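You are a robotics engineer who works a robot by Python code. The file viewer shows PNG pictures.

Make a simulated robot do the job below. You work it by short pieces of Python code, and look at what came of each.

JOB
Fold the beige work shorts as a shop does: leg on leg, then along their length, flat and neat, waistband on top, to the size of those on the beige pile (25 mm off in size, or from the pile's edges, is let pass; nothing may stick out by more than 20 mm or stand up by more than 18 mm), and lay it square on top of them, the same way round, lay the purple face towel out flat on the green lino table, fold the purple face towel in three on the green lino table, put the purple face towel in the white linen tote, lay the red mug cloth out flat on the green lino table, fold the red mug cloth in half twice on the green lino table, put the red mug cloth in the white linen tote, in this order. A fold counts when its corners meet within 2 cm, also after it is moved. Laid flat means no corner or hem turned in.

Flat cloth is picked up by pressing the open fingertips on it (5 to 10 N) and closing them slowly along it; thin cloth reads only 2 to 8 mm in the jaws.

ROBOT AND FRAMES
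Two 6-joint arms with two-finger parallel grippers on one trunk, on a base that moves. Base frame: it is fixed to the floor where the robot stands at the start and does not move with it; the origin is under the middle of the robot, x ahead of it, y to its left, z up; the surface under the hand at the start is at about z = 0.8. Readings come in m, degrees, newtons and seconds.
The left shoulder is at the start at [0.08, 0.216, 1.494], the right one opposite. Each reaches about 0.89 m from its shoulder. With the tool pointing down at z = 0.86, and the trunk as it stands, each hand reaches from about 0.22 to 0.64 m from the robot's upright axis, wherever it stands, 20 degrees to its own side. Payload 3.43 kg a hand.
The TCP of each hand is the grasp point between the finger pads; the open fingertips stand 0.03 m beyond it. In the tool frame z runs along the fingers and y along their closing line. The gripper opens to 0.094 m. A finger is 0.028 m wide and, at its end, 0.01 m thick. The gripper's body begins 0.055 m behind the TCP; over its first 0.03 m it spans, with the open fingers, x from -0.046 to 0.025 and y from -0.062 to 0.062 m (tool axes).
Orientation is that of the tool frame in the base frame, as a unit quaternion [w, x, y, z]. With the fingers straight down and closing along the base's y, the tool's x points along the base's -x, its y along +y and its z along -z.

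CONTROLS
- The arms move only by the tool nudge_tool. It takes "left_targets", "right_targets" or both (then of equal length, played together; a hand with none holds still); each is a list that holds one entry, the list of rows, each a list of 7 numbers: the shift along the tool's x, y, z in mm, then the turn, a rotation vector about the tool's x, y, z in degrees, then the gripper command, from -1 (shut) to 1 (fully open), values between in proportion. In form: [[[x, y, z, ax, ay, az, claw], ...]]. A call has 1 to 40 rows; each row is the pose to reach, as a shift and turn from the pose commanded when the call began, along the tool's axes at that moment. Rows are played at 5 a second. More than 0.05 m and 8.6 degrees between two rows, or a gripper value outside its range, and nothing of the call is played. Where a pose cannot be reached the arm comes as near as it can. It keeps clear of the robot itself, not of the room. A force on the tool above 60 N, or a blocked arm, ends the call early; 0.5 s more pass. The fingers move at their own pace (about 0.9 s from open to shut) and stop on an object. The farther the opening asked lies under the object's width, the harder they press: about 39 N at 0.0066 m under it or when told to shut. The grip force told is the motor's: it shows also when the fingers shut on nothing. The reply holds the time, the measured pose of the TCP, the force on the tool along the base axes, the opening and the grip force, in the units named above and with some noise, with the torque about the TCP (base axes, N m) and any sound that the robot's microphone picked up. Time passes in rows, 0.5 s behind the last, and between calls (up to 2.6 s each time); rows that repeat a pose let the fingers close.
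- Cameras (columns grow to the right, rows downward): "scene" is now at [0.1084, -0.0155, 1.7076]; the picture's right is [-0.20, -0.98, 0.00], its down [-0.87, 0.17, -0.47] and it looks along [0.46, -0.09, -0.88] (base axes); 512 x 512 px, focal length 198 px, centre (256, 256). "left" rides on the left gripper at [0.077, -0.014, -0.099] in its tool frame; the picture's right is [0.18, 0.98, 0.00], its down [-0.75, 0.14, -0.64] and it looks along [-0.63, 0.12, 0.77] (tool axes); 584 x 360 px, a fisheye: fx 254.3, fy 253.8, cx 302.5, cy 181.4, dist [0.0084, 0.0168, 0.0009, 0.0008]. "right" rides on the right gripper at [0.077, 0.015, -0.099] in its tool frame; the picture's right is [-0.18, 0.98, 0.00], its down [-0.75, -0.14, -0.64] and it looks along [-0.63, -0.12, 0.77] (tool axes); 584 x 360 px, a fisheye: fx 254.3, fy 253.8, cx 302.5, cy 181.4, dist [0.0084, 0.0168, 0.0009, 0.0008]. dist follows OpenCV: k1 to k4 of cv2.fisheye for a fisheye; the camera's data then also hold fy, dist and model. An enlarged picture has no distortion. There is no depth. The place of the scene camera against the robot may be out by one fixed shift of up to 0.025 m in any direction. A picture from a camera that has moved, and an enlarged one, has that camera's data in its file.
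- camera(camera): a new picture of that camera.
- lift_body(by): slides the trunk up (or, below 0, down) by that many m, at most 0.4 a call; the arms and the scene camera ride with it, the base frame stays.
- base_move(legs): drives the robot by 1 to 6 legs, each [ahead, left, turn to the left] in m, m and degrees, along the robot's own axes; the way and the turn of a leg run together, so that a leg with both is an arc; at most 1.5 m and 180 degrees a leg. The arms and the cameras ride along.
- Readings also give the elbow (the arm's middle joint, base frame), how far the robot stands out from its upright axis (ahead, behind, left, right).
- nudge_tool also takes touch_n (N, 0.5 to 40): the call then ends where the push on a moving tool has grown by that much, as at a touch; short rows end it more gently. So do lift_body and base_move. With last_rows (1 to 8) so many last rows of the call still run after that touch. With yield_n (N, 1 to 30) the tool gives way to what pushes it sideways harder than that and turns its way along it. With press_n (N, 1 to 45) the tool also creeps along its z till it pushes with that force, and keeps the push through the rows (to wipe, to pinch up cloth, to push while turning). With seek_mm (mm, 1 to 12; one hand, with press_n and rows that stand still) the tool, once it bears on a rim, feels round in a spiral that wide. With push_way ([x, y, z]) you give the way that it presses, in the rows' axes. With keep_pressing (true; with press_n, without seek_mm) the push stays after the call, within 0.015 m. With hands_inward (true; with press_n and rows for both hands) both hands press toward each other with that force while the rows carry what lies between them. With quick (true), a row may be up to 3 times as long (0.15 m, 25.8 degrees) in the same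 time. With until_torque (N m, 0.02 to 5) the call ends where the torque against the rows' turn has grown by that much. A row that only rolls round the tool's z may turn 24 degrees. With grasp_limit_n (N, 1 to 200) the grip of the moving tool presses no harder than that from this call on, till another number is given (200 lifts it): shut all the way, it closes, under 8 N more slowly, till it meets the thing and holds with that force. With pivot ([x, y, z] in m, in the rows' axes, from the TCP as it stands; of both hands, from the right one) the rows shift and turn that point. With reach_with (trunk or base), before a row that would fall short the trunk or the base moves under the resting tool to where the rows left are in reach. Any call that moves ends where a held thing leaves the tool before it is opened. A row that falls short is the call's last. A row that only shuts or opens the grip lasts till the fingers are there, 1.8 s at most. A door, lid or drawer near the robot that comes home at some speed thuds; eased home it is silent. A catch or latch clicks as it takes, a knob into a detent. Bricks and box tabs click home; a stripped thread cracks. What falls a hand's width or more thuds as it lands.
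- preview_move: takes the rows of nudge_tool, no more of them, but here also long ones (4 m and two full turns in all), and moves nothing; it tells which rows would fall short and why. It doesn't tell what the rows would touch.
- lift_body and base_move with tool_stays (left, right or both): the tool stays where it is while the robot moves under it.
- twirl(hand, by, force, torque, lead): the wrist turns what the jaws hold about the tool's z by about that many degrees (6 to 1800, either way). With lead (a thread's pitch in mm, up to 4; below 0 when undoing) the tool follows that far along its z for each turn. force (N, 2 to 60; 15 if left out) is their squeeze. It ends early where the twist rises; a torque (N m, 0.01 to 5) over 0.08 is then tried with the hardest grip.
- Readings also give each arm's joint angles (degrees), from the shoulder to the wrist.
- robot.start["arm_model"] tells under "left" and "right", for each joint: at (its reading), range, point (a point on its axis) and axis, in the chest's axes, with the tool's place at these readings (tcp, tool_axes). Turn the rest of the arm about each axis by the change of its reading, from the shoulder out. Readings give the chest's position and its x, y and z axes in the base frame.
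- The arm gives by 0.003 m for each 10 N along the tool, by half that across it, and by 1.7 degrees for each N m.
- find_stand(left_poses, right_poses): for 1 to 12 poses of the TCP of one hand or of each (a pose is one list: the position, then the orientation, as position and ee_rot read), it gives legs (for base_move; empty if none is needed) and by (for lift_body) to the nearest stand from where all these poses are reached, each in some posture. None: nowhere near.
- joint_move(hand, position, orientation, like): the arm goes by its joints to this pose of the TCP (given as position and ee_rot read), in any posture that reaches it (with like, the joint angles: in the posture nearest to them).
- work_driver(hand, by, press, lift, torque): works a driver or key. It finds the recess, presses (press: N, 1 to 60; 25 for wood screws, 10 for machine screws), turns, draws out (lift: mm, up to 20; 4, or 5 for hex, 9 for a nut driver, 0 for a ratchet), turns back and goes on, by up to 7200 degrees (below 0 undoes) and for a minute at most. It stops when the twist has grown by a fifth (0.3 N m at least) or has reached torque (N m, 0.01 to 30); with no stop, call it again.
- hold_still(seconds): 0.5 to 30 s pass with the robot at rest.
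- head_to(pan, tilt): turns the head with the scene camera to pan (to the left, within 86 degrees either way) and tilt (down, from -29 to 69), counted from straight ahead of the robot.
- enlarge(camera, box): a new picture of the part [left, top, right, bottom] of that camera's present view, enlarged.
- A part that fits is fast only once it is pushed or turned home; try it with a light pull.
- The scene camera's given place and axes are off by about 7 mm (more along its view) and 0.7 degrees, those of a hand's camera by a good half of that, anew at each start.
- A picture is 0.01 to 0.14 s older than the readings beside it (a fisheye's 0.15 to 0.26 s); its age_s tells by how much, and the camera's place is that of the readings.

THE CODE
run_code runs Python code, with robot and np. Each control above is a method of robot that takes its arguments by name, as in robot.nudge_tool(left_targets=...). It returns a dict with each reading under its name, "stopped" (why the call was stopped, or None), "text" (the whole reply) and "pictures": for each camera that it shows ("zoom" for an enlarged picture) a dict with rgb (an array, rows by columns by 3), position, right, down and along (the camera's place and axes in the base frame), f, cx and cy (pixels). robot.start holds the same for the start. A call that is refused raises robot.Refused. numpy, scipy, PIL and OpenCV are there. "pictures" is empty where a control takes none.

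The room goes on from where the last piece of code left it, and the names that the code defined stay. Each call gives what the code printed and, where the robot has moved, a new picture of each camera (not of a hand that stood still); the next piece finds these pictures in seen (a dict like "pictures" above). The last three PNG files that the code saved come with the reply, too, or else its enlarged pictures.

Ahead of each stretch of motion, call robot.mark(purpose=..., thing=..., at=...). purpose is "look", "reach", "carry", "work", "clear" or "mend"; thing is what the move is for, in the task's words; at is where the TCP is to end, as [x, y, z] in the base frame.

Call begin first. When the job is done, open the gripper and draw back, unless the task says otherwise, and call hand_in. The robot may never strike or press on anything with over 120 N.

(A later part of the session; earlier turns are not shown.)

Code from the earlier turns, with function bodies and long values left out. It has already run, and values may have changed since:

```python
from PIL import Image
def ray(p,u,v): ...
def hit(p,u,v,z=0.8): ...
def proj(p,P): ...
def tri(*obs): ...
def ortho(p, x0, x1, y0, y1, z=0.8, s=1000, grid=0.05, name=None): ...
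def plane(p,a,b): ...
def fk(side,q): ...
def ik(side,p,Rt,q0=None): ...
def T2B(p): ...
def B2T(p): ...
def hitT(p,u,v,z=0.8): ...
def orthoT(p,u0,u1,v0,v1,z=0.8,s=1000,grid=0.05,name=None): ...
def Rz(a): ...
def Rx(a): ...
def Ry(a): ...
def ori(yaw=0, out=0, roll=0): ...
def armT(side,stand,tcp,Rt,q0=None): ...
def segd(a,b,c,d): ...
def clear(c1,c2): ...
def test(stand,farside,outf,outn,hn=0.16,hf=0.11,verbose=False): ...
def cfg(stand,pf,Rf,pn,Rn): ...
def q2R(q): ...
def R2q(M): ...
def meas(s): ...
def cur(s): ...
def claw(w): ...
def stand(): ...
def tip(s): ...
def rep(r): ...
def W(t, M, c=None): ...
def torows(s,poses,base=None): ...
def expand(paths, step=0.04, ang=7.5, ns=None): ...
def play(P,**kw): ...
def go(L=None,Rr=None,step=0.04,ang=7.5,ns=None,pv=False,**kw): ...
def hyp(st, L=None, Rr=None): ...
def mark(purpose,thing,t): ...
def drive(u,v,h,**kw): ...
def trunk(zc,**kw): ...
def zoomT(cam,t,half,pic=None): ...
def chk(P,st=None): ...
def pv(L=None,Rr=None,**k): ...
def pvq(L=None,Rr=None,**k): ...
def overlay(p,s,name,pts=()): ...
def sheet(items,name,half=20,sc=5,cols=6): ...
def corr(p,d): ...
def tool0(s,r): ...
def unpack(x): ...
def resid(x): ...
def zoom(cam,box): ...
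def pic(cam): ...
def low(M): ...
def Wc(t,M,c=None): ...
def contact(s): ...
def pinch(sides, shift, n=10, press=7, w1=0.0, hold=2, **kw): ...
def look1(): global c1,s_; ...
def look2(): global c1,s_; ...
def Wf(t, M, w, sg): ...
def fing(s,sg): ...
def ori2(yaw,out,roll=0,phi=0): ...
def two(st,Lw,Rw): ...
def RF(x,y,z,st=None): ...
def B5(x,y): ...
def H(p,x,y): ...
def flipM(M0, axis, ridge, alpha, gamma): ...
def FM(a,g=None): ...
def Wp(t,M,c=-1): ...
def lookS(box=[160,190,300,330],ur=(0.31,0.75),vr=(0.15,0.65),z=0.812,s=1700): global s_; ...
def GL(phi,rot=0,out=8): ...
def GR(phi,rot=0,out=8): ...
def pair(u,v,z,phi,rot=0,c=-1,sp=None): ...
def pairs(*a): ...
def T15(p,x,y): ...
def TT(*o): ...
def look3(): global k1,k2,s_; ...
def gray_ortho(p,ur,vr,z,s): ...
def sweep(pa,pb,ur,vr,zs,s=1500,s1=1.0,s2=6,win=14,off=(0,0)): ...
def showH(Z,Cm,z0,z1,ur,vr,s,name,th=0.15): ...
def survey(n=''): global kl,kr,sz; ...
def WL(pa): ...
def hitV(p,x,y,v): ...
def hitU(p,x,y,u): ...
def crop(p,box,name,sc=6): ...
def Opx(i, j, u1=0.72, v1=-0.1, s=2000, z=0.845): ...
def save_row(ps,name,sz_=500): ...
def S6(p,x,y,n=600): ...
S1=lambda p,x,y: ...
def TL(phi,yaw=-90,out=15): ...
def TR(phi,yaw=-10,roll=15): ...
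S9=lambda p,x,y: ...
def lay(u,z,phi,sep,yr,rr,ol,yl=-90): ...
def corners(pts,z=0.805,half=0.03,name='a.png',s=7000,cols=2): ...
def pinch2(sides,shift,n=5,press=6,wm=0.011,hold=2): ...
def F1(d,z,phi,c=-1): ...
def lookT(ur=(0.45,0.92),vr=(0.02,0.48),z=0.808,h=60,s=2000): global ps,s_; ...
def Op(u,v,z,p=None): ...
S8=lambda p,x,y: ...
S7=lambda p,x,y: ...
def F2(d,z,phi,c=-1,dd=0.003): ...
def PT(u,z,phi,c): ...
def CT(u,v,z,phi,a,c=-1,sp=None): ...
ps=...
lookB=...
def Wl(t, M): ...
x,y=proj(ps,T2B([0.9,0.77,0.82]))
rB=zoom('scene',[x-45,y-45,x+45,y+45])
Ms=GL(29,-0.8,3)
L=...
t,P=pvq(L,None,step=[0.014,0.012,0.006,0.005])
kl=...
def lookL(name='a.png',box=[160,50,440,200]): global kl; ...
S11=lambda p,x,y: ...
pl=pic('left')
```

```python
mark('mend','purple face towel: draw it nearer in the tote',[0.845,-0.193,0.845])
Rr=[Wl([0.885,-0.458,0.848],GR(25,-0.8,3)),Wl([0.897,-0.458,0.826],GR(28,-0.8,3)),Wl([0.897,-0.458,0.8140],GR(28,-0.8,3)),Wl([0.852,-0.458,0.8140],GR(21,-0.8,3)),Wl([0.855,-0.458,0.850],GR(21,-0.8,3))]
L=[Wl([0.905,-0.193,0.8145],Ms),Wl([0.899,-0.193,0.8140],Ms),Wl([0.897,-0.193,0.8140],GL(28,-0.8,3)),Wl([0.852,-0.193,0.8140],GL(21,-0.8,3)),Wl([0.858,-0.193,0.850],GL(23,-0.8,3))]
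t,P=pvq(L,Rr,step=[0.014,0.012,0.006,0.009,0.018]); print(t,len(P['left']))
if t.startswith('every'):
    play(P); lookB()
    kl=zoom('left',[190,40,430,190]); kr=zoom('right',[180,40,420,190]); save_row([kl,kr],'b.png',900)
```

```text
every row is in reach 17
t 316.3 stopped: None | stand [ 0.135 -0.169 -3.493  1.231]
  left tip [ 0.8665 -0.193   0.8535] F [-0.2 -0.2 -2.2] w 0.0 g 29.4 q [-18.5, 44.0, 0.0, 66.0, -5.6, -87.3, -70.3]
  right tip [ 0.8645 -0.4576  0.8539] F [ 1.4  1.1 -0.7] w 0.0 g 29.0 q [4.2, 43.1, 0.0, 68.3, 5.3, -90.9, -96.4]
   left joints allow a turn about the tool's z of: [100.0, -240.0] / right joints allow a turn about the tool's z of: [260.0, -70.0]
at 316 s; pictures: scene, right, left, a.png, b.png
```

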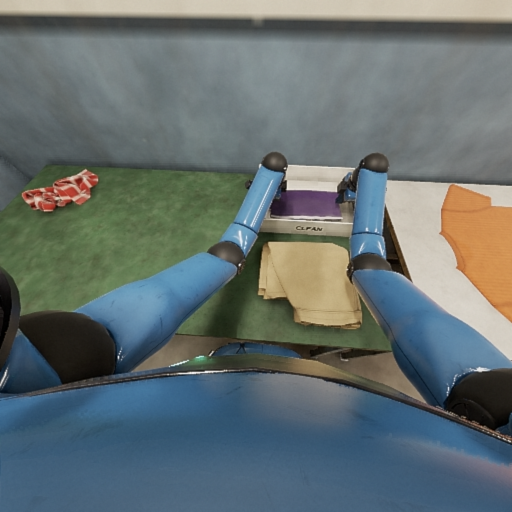

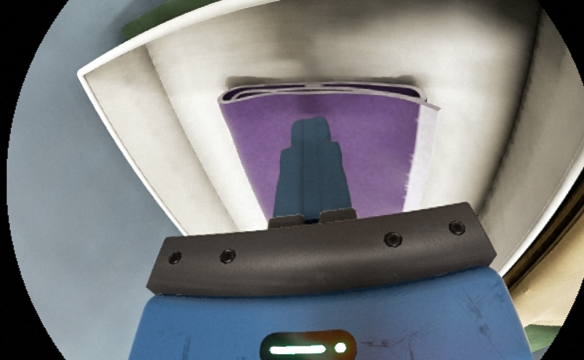

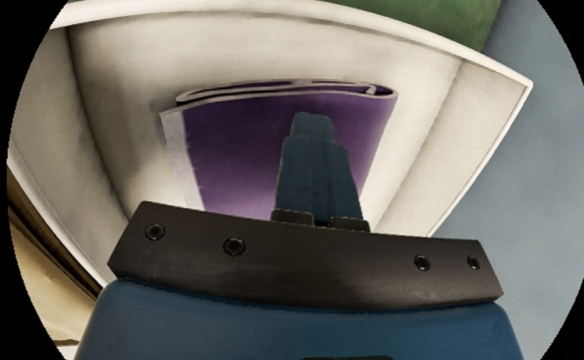

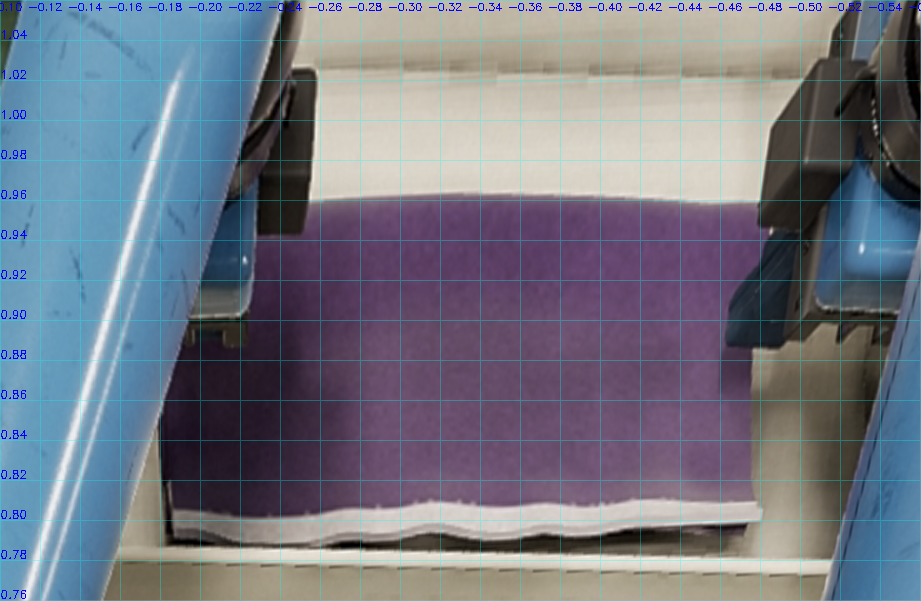

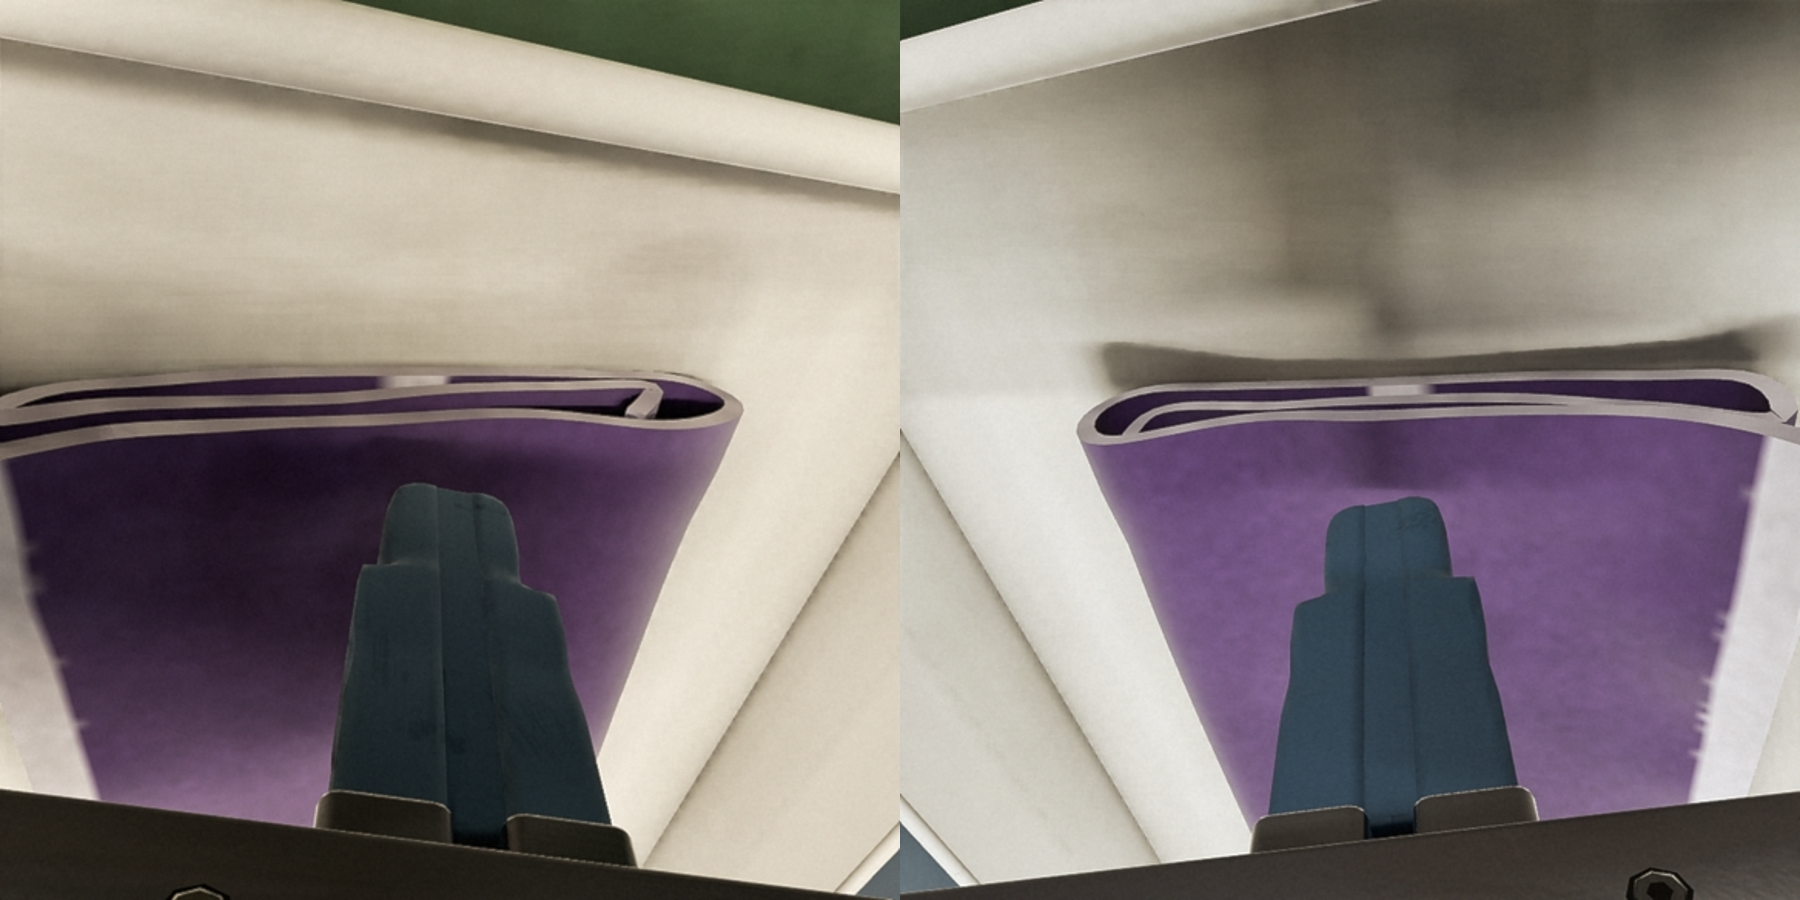

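```python
pl=pic('left');pr=pic('right')
for nm,q,v in [('far',(743,408),-0.178),('looptop',(680,428),-0.178),('hook',(660,392),-0.18),('hem1',(637,415),-0.18),('stripe',(415,376),-0.178)]:
    print(nm,hitV(*S9(kl,*q),v))
for nm,q,v in [('nose',(175,100),-0.18),('hem2',(160,113),-0.181)]: print(nm,hitV(pl,*q,v))
for nm,q,v in [('far',(178,432),-0.474),('hem1',(232,428),-0.474),('stripe',(500,385),-0.474)]:
    print('R',nm,hitV(*S9(kr,*q),v))
for nm,q,v in [('nose',(427,100),-0.474),('hem2',(438,108),-0.475)]: print('R',nm,hitV(pr,*q,v))
for ph in (34,38):
    for u in (0.93,0.96):
        print(ph,u,end=' '); two(stand(),Wl([u,-0.192,0.822],GL(ph,-0.8,3)),cur('right'))
k1=zoom('left',[350,65,410,125]); Image.fromarray(k1['rgb']).resize((900,900),Image.BICUBIC).save('a.png')
```

```text
far [ 0.9581 -0.178   0.8216]
looptop [ 0.9319 -0.178   0.8313]
hook [ 0.944  -0.18    0.8081]
hem1 [ 0.9287 -0.18    0.8205]
stripe [ 0.8799 -0.178   0.8056]
nose [ 0.7964 -0.18    0.8199]
hem2 [ 0.7884 -0.181   0.8318]
R far [ 0.9501 -0.474   0.8295]
R hem1 [ 0.9351 -0.474   0.8282]
R stripe [ 0.8747 -0.474   0.8111]
R nose [ 0.7992 -0.474   0.8306]
R hem2 [ 0.7936 -0.475   0.8413]
34 0.93 L [-17.  50.  47.  -9. -63. -69.] 0.0 R [  4.  43.  68.   5. -91. -97.] 0.0 clear 0.180 elb 1.02
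34 0.96 L [-16.  61.  24. -10. -52. -68.] 0.0 R [  4.  43.  68.   5. -91. -97.] 0.0 clear 0.185 elb 1.09
38 0.93 L [-18.  46.  52. -11. -61. -69.] 0.0 R [  4.  43.  68.   5. -91. -97.] 0.0 clear 0.180 elb 1.01
38 0.96 L [-17.  55.  35. -11. -53. -68.] 0.0 R [  4.  43.  68.   5. -91. -97.] 0.0 clear 0.183 elb 1.05
at 316 s; pictures: a.png
```

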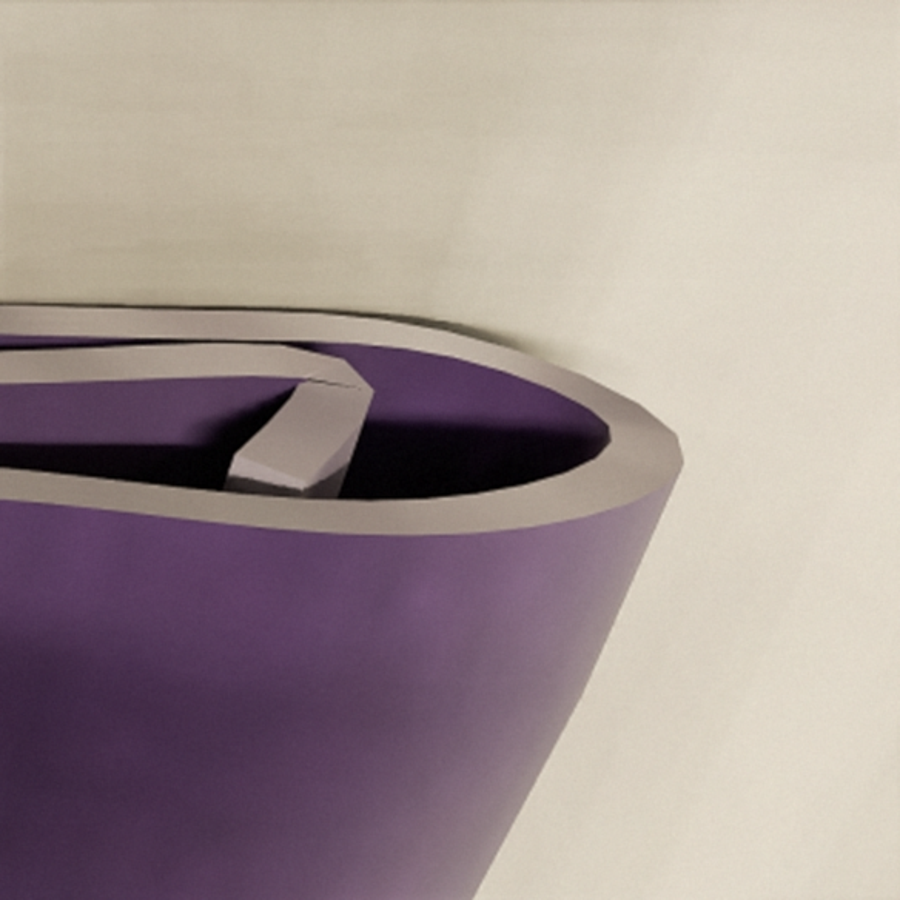

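```python
k1=zoom('left',[140,70,230,160]); k2=zoom('right',[380,65,470,155]); save_row([k1,k2],'a.png',800)
x,y=proj(ps,T2B([0.80,-0.25,0.83])); s3=zoom('scene',[x-20,y-20,x+20,y+20]); Image.fromarray(s3['rgb']).resize((900,900),Image.BICUBIC).save('b.png')
```

```text
at 316 s; pictures: a.png, b.png
```

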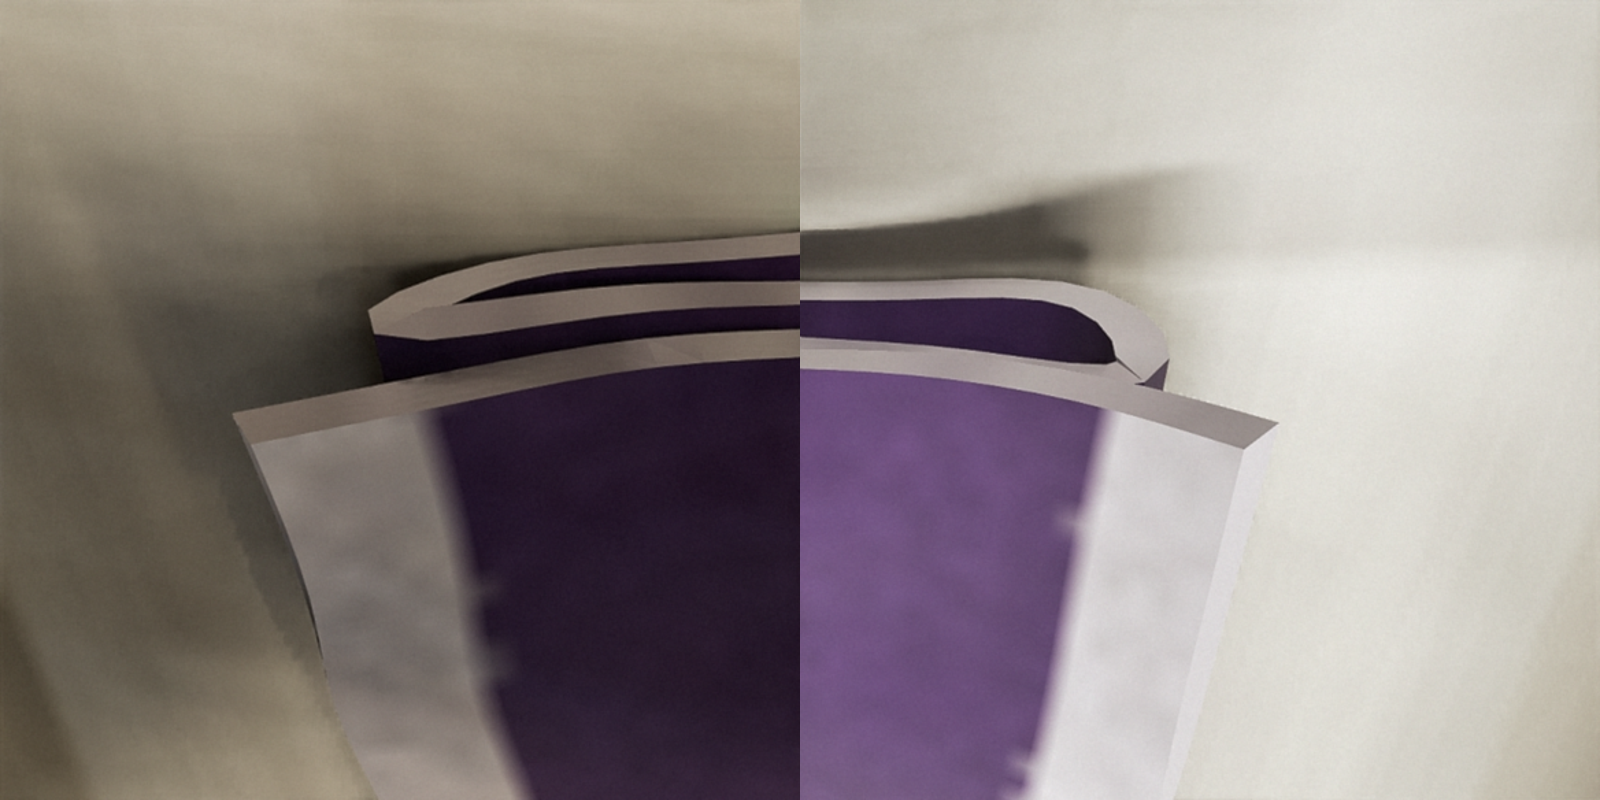

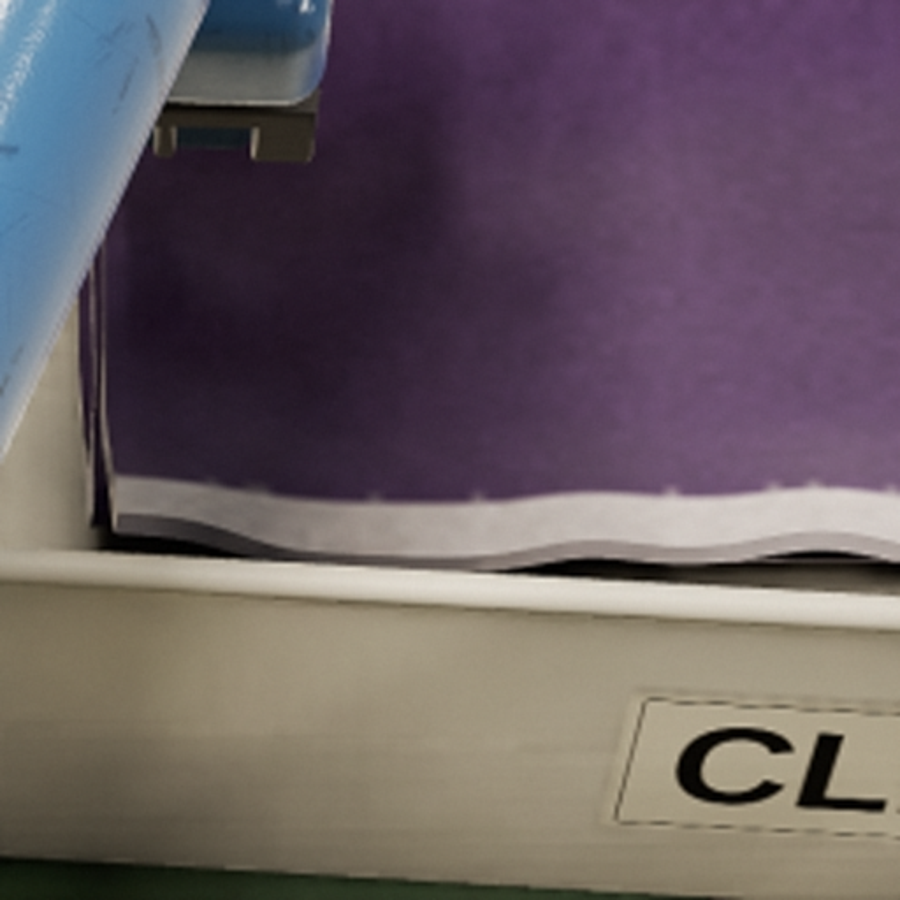

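```python
print('hem top',TT(S9(s3,118,516),S8(k1,252,443)))
print('hem bot',TT(S9(s3,116,531),S8(k1,234,413)))
print('nose',TT(S9(s3,92,526),S8(k1,370,313)))
for q in ((376,335),(600,322),(600,380),(800,357),(800,305)): print(q,hitV(*S8(k1,*q),-0.181))
```

```text
hem top (array([ 0.7879, -0.1868,  0.8274]), [[-2.5, 1.6], [6.1, 8.4]])
hem bot (array([ 0.787 , -0.1863,  0.8242]), [[-3.5, 2.1], [8.3, 11.7]])
nose (array([ 0.7969, -0.1825,  0.8142]), [[-2.5, 1.5], [5.3, 8.3]])
(376, 335) [ 0.7971 -0.181   0.8195]
(600, 322) [ 0.814  -0.181   0.8174]
(600, 380) [ 0.8129 -0.181   0.8279]
(800, 357) [ 0.8292 -0.181   0.8244]
(800, 305) [ 0.8311 -0.181   0.8142]
at 316 s; pictures: none, as the robot has not moved
```

```python
Mg=GR(4,-0.8,2); w=0.036
L=[W([0.865,-0.175,0.915],GL(25,-0.8,8),-1),W([0.85,-0.06,0.935],GL(22,-0.8,14),-1),W([0.85,-0.055,0.935],GL(22,-0.8,14),-1),W([0.85,-0.055,0.935],GL(22,-0.8,14),-1)]
Rr=[W([0.85,-0.41,0.865],GR(17,-0.8,3),claw(0.01)),W([0.805,-0.215,0.86],GR(6,-0.8,2),claw(w)),W([0.800,-0.195,0.838],Mg,claw(w)),W([0.800,-0.195,0.818],Mg,claw(w))]
t,P=pvq(L,Rr,step=[0.03,0.04,0.016,0.008]); print(t); chk(P)
if t.startswith('every'):
    mark('mend','purple face towel: lift the top flap',[0.80,-0.195,0.848])
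    play(P)
    pl=pic('left'); x,y=proj(pl,T2B([0.80,-0.183,0.822])); print(x,y)
    k1=zoom('left',[x-40,y-40,x+40,y+40]); kr=zoom('right',[230,50,390,210]); save_row([k1,kr],'a.png',800)
    print(fing('right',1),fing('right',-1))
```

```text
every row is in reach
0 [-17.  44.  70.  -3. -90. -72.] 0.0 [  3.  43.  69.   5. -93. -95.] 0.0 clear 0.168 elb 1.00 0.99
1 [-16.  44.  74.  -2. -92. -73.] 0.0 [  1.  43.  70.   4. -95. -93.] 0.0 clear 0.161 elb 0.99 0.99
2 [-15.  44.  77.   0. -95. -74.] 0.0 [ -0.  43.  71.   4. -97. -92.] 0.0 clear 0.155 elb 1.00 0.99
3 [-12.  43.  80.   3. -97. -76.] 0.0 [  -4.   43.   71.    2. -100.  -88.] 0.0 clear 0.141 elb 0.99 0.99
4 [-10.  42.  82.   5. -99. -78.] 0.0 [  -8.   44.   71.    1. -102.  -84.] 0.0 clear 0.127 elb 0.99 0.99
5 [  -7.   41.   84.    8. -101.  -80.] 0.0 [ -12.   44.   69.    1. -103.  -81.] 0.0 clear 0.113 elb 0.98 1.00
6 [  -4.   41.   86.   10. -103.  -81.] 0.0 [ -16.   46.   67.    0. -104.  -77.] 0.0 clear 0.099 elb 0.98 1.00
7 [  -1.   41.   87.   13. -105.  -83.] 0.0 [ -20.   48.   63.    0. -105.  -73.] 0.0 clear 0.085 elb 0.98 1.01
8 [  -1.   41.   87.   13. -105.  -83.] 0.0 [ -20.   48.   61.    0. -103.  -72.] 0.0 clear 0.078 elb 0.98 1.02
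9 [  -1.   41.   87.   13. -105.  -84.] 0.0 [ -21.   49.   58.    1. -102.  -71.] 0.0 clear 0.071 elb 0.98 1.02
10 [  -1.   41.   87.   13. -105.  -84.] 0.0 [ -21.   48.   57.    1. -101.  -71.] 0.0 clear 0.071 elb 0.98 1.02
11 [  -1.   41.   87.   13. -105.  -84.] 0.0 [ -21.   48.   56.    1. -100.  -71.] 0.0 clear 0.071 elb 0.98 1.02
12 [  -1.   41.   87.   13. -105.  -84.] 0.0 [-21.  48.  55.   1. -99. -71.] 0.0 clear 0.072 elb 0.98 1.02
t 319.3 stopped: None | stand [ 0.135 -0.169 -3.491  1.231]
  left tip [ 0.8504 -0.0548  0.9347] F [-1.  -1.5  1.5] w 0.0 g 29.1 q [-0.5, 41.0, 0.0, 86.7, 13.2, -104.7, -83.9]
  right tip [ 0.8002 -0.1945  0.8183] F [1.9 0.7 1.1] w 0.0363 g 0.0 q [-21.3, 48.0, 0.0, 55.3, 0.5, -98.9, -71.3]
   left joints allow a turn about the tool's z of: [80.0, -250.0] / right joints allow a turn about the tool's z of: [240.0, -100.0]
216.89066804970935 155.30473479582565
[ 0.782  -0.2038  0.8167] [ 0.8182 -0.2043  0.8192]
at 319 s; pictures: scene, right, left, a.png
```

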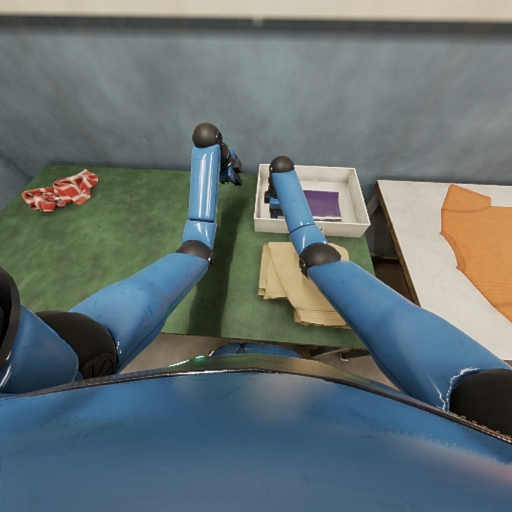

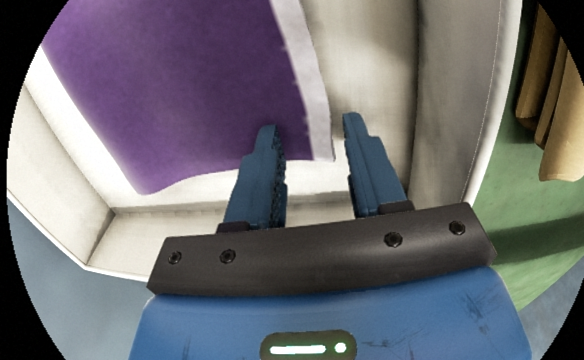

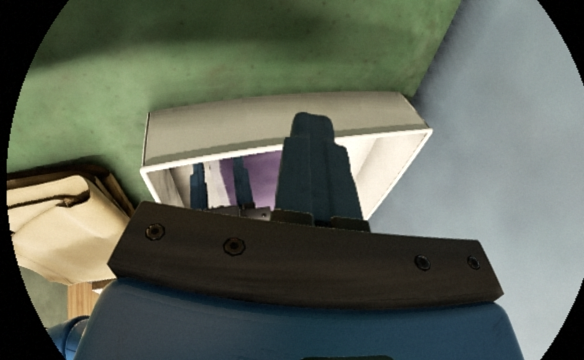

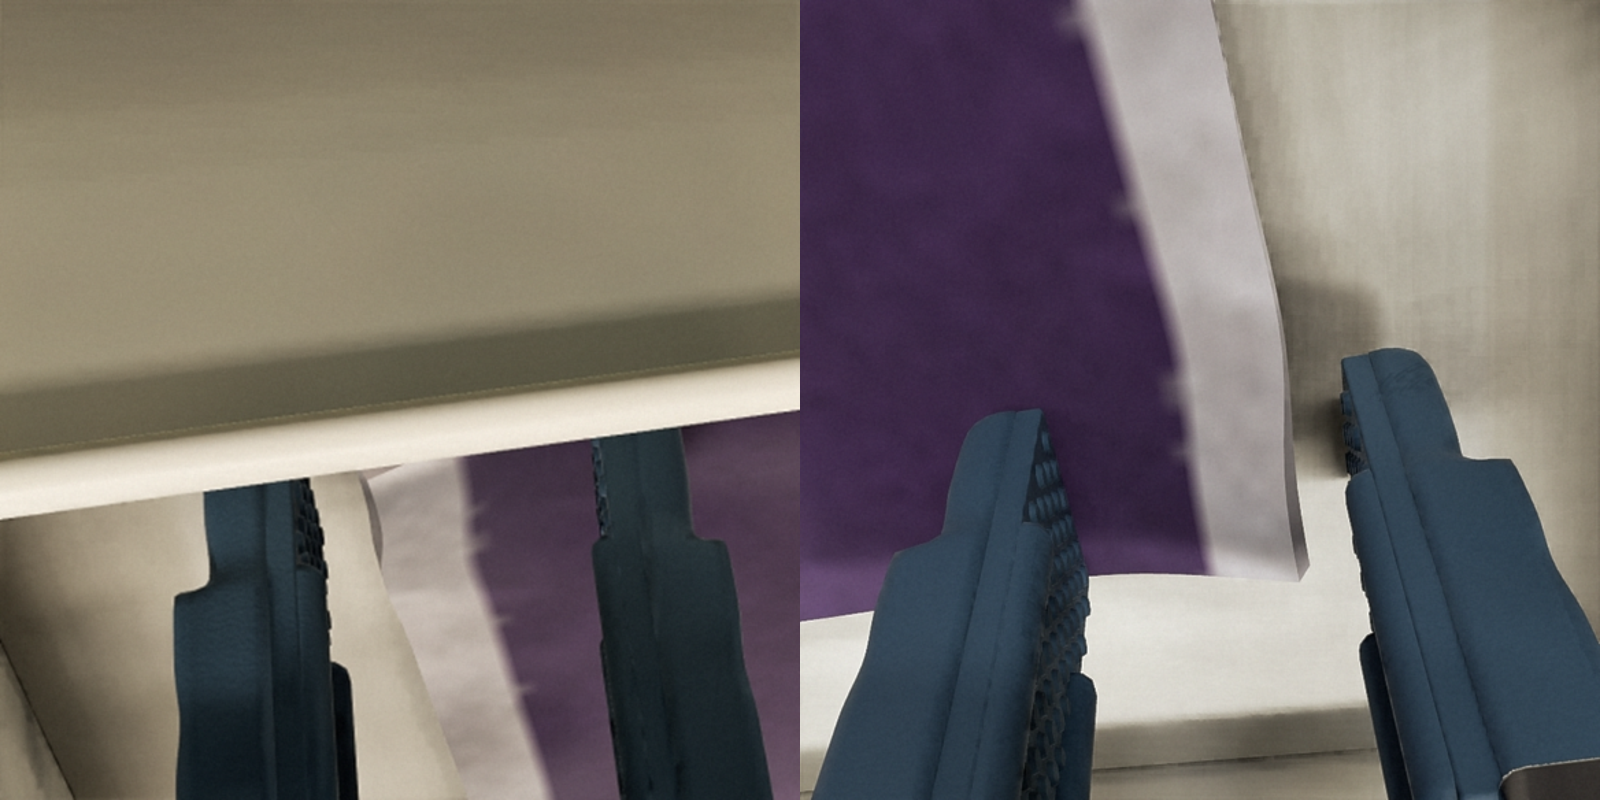

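```python
hh=TT(S8(k1,372,481),S8(kr,500,582)); print(hh)
if hh[0][2]>0.822:
    far=0.8182
    def Rw(w_,z,du=0): return W([far+du-w_/2,-0.195,z],Mg,claw(w_) if w_>0.004 else -1)
    Rr=[Rw(0.030,0.8165),Rw(0.023,0.8175),Rw(0.016,0.822,-0.003),Rw(0.010,0.824,-0.006),Rw(0.003,0.824,-0.009),Rw(0.003,0.824,-0.009)]
    go(None,Rr,ns=[2,2,2,1,1,3])
    k1=zoom('left',[177,115,257,195]); kr=zoom('right',[230,50,390,210]); save_row([k1,kr],'a.png',800)
```

```text
(array([ 0.7895, -0.1838,  0.8299]), [[-5.1, 0.6], [-4.8, 0.4]])
t 322.3 stopped: None | stand [ 0.135 -0.169 -3.493  1.231]
  left tip [ 0.8504 -0.0548  0.9346] F [-1.  -1.5  1.5] w 0.0 g 29.0 q [-0.5, 41.0, 0.0, 86.7, 13.2, -104.7, -83.9]
  right tip [ 0.8071 -0.1949  0.8238] F [ 0.6 -0.1  0.1] w 0.0043 g 29.1 q [-21.1, 49.6, 0.0, 53.2, 0.5, -98.4, -71.5]
   right joints allow a turn about the tool's z of: [240.0, -100.0]
at 322 s; pictures: scene, right, a.png
```

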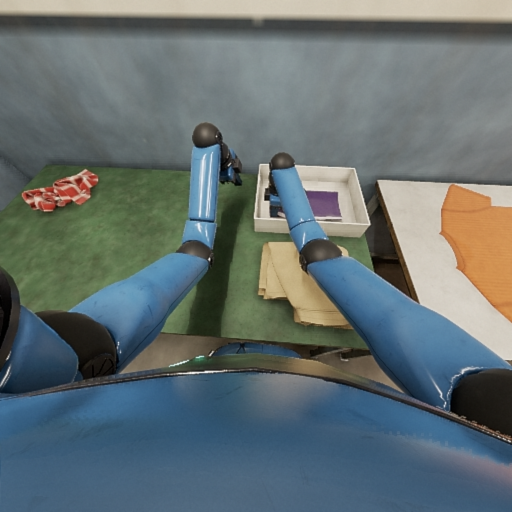

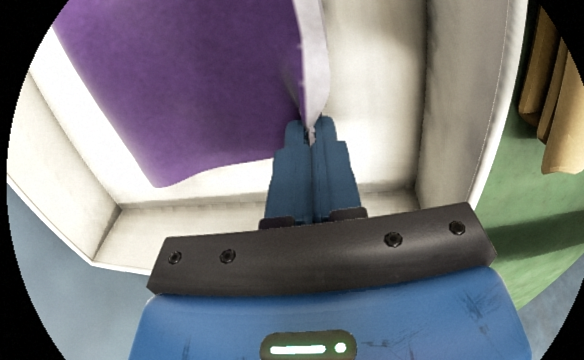

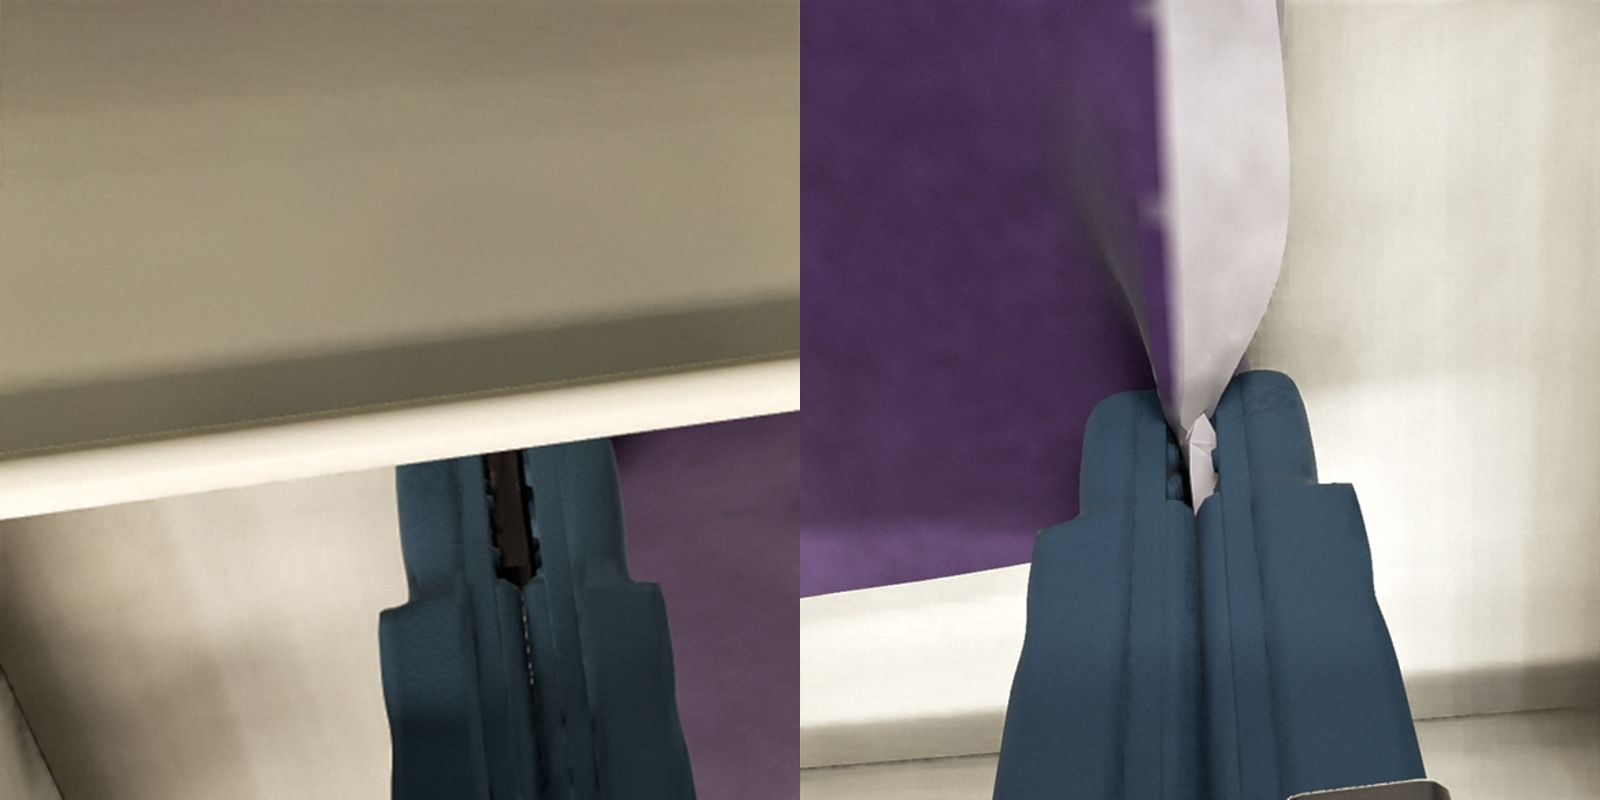

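```python
UP=[W([0.822,-0.196,0.858],GR(10,-0.8,4),-1),W([0.862,-0.205,0.910],GR(22,-0.8,11),-1),W([0.918,-0.225,0.938],GR(36,-0.8,20),-1),W([0.965,-0.245,0.935],GR(46,-0.8,26),-1)]
t,P=pvq(None,UP,step=0.018,ang=6); print(t); chk(P)
if t.startswith('every'):
    play(P)
    ps=pic('scene'); x,y=proj(ps,T2B([0.90,-0.28,0.84])); s_=zoom('scene',[x-50,y-50,x+50,y+50]); Image.fromarray(s_['rgb']).resize((1000,1000),Image.BICUBIC).save('a.png')
    pl=pic('left'); Image.fromarray(pl['rgb']).resize((1168,720),Image.BICUBIC).save('b.png')
```

```text
every row is in reach
0 [  -1.   41.   87.   13. -105.  -84.] 0.0 [-21.  49.  57.   1. -99. -72.] 0.0 clear 0.073 elb 0.98 1.02
1 [  -1.   41.   87.   13. -105.  -84.] 0.0 [-21.  48.  61.   1. -99. -72.] 0.0 clear 0.075 elb 0.98 1.02
2 [  -1.   41.   87.   13. -105.  -84.] 0.0 [-20.  48.  64.   2. -98. -73.] 0.0 clear 0.080 elb 0.98 1.01
3 [  -1.   41.   87.   13. -105.  -84.] 0.0 [-19.  47.  66.   3. -96. -74.] 0.0 clear 0.084 elb 0.98 1.01
4 [  -1.   41.   87.   13. -105.  -84.] 0.0 [-18.  47.  68.   4. -95. -75.] 0.0 clear 0.088 elb 0.98 1.01
5 [  -1.   41.   87.   13. -105.  -84.] 0.0 [-17.  47.  70.   5. -93. -76.] 0.0 clear 0.091 elb 0.98 1.01
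6 [  -1.   41.   87.   13. -105.  -84.] 0.0 [-16.  47.  70.   7. -90. -78.] 0.0 clear 0.099 elb 0.98 1.01
7 [  -1.   41.   87.   13. -105.  -84.] 0.0 [-15.  47.  70.  10. -86. -80.] 0.0 clear 0.109 elb 0.98 1.01
8 [  -1.   41.   87.   13. -105.  -84.] 0.0 [-13.  47.  70.  12. -82. -83.] 0.0 clear 0.118 elb 0.98 1.01
9 [  -1.   41.   87.   13. -105.  -84.] 0.0 [-12.  47.  69.  15. -78. -85.] 0.0 clear 0.128 elb 0.98 1.01
10 [  -1.   41.   87.   13. -105.  -84.] 0.0 [-10.  47.  66.  18. -73. -89.] 0.0 clear 0.141 elb 0.98 1.01
11 [  -1.   41.   87.   13. -105.  -84.] 0.0 [ -9.  48.  63.  21. -68. -94.] 0.0 clear 0.154 elb 0.98 1.02
12 [  -1.   41.   87.   13. -105.  -84.] 0.0 [ -8.  49.  59.  25. -63. -99.] 0.0 clear 0.167 elb 0.98 1.02
t 325.4 stopped: None | stand [ 0.135 -0.169 -3.493  1.231]
  left tip [ 0.8506 -0.055   0.9345] F [-0.3 -1.7  1.9] w 0.0 g 29.5 q [-0.5, 41.0, 0.0, 86.7, 13.2, -104.7, -83.9]
  right tip [ 0.9647 -0.2452  0.9355] F [ 0.9  3.1 -0.7] w 0.0033 g 24.8 q [-7.6, 48.7, 0.0, 59.2, 25.2, -62.7, -98.5]
   right joints allow a turn about the tool's z of: [270.0, -70.0]
at 326 s; pictures: scene, right, a.png, b.png
```

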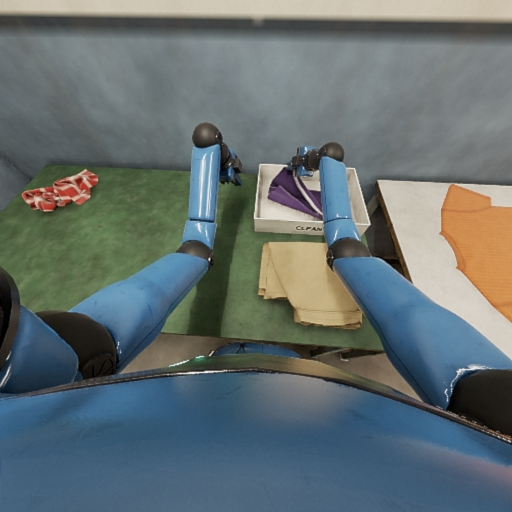

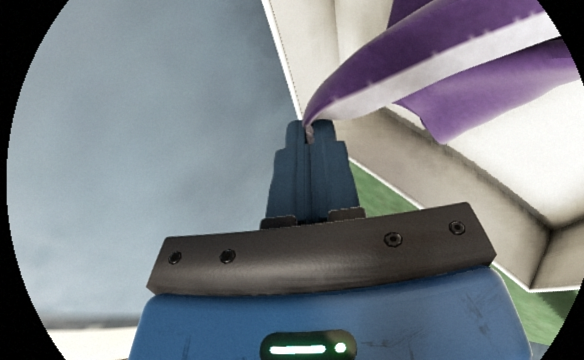

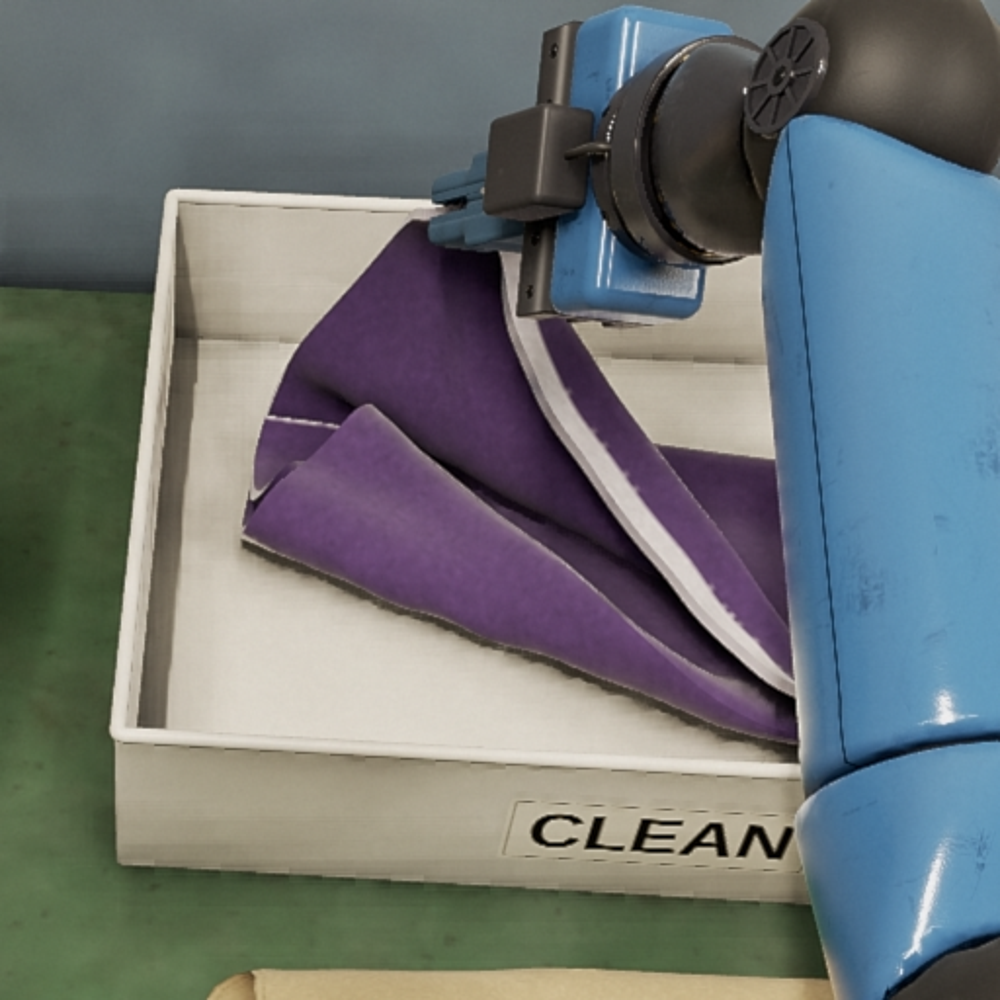

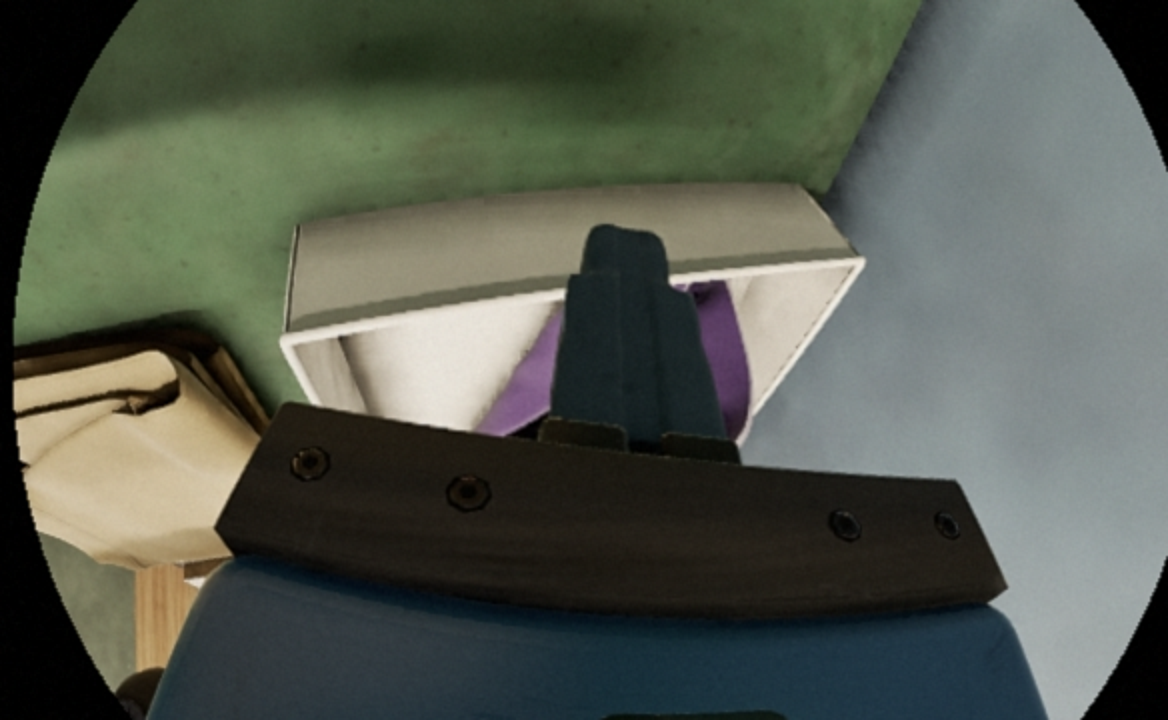

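```python
S10=lambda p,x,y:S6(p,x,y,1000)
kr=zoom('right',[370,40,520,190]); x,y=proj(ps,T2B([0.92,-0.21,0.83])); s3=zoom('scene',[x-20,y-20,x+20,y+20]); save_row([s3,kr],'a.png',900)
orthoT(s_,0.74,1.06,-0.56,-0.10,0.81,s=2000,grid=0.02,name='b.png')
```

```text
at 326 s; pictures: a.png, b.png
```

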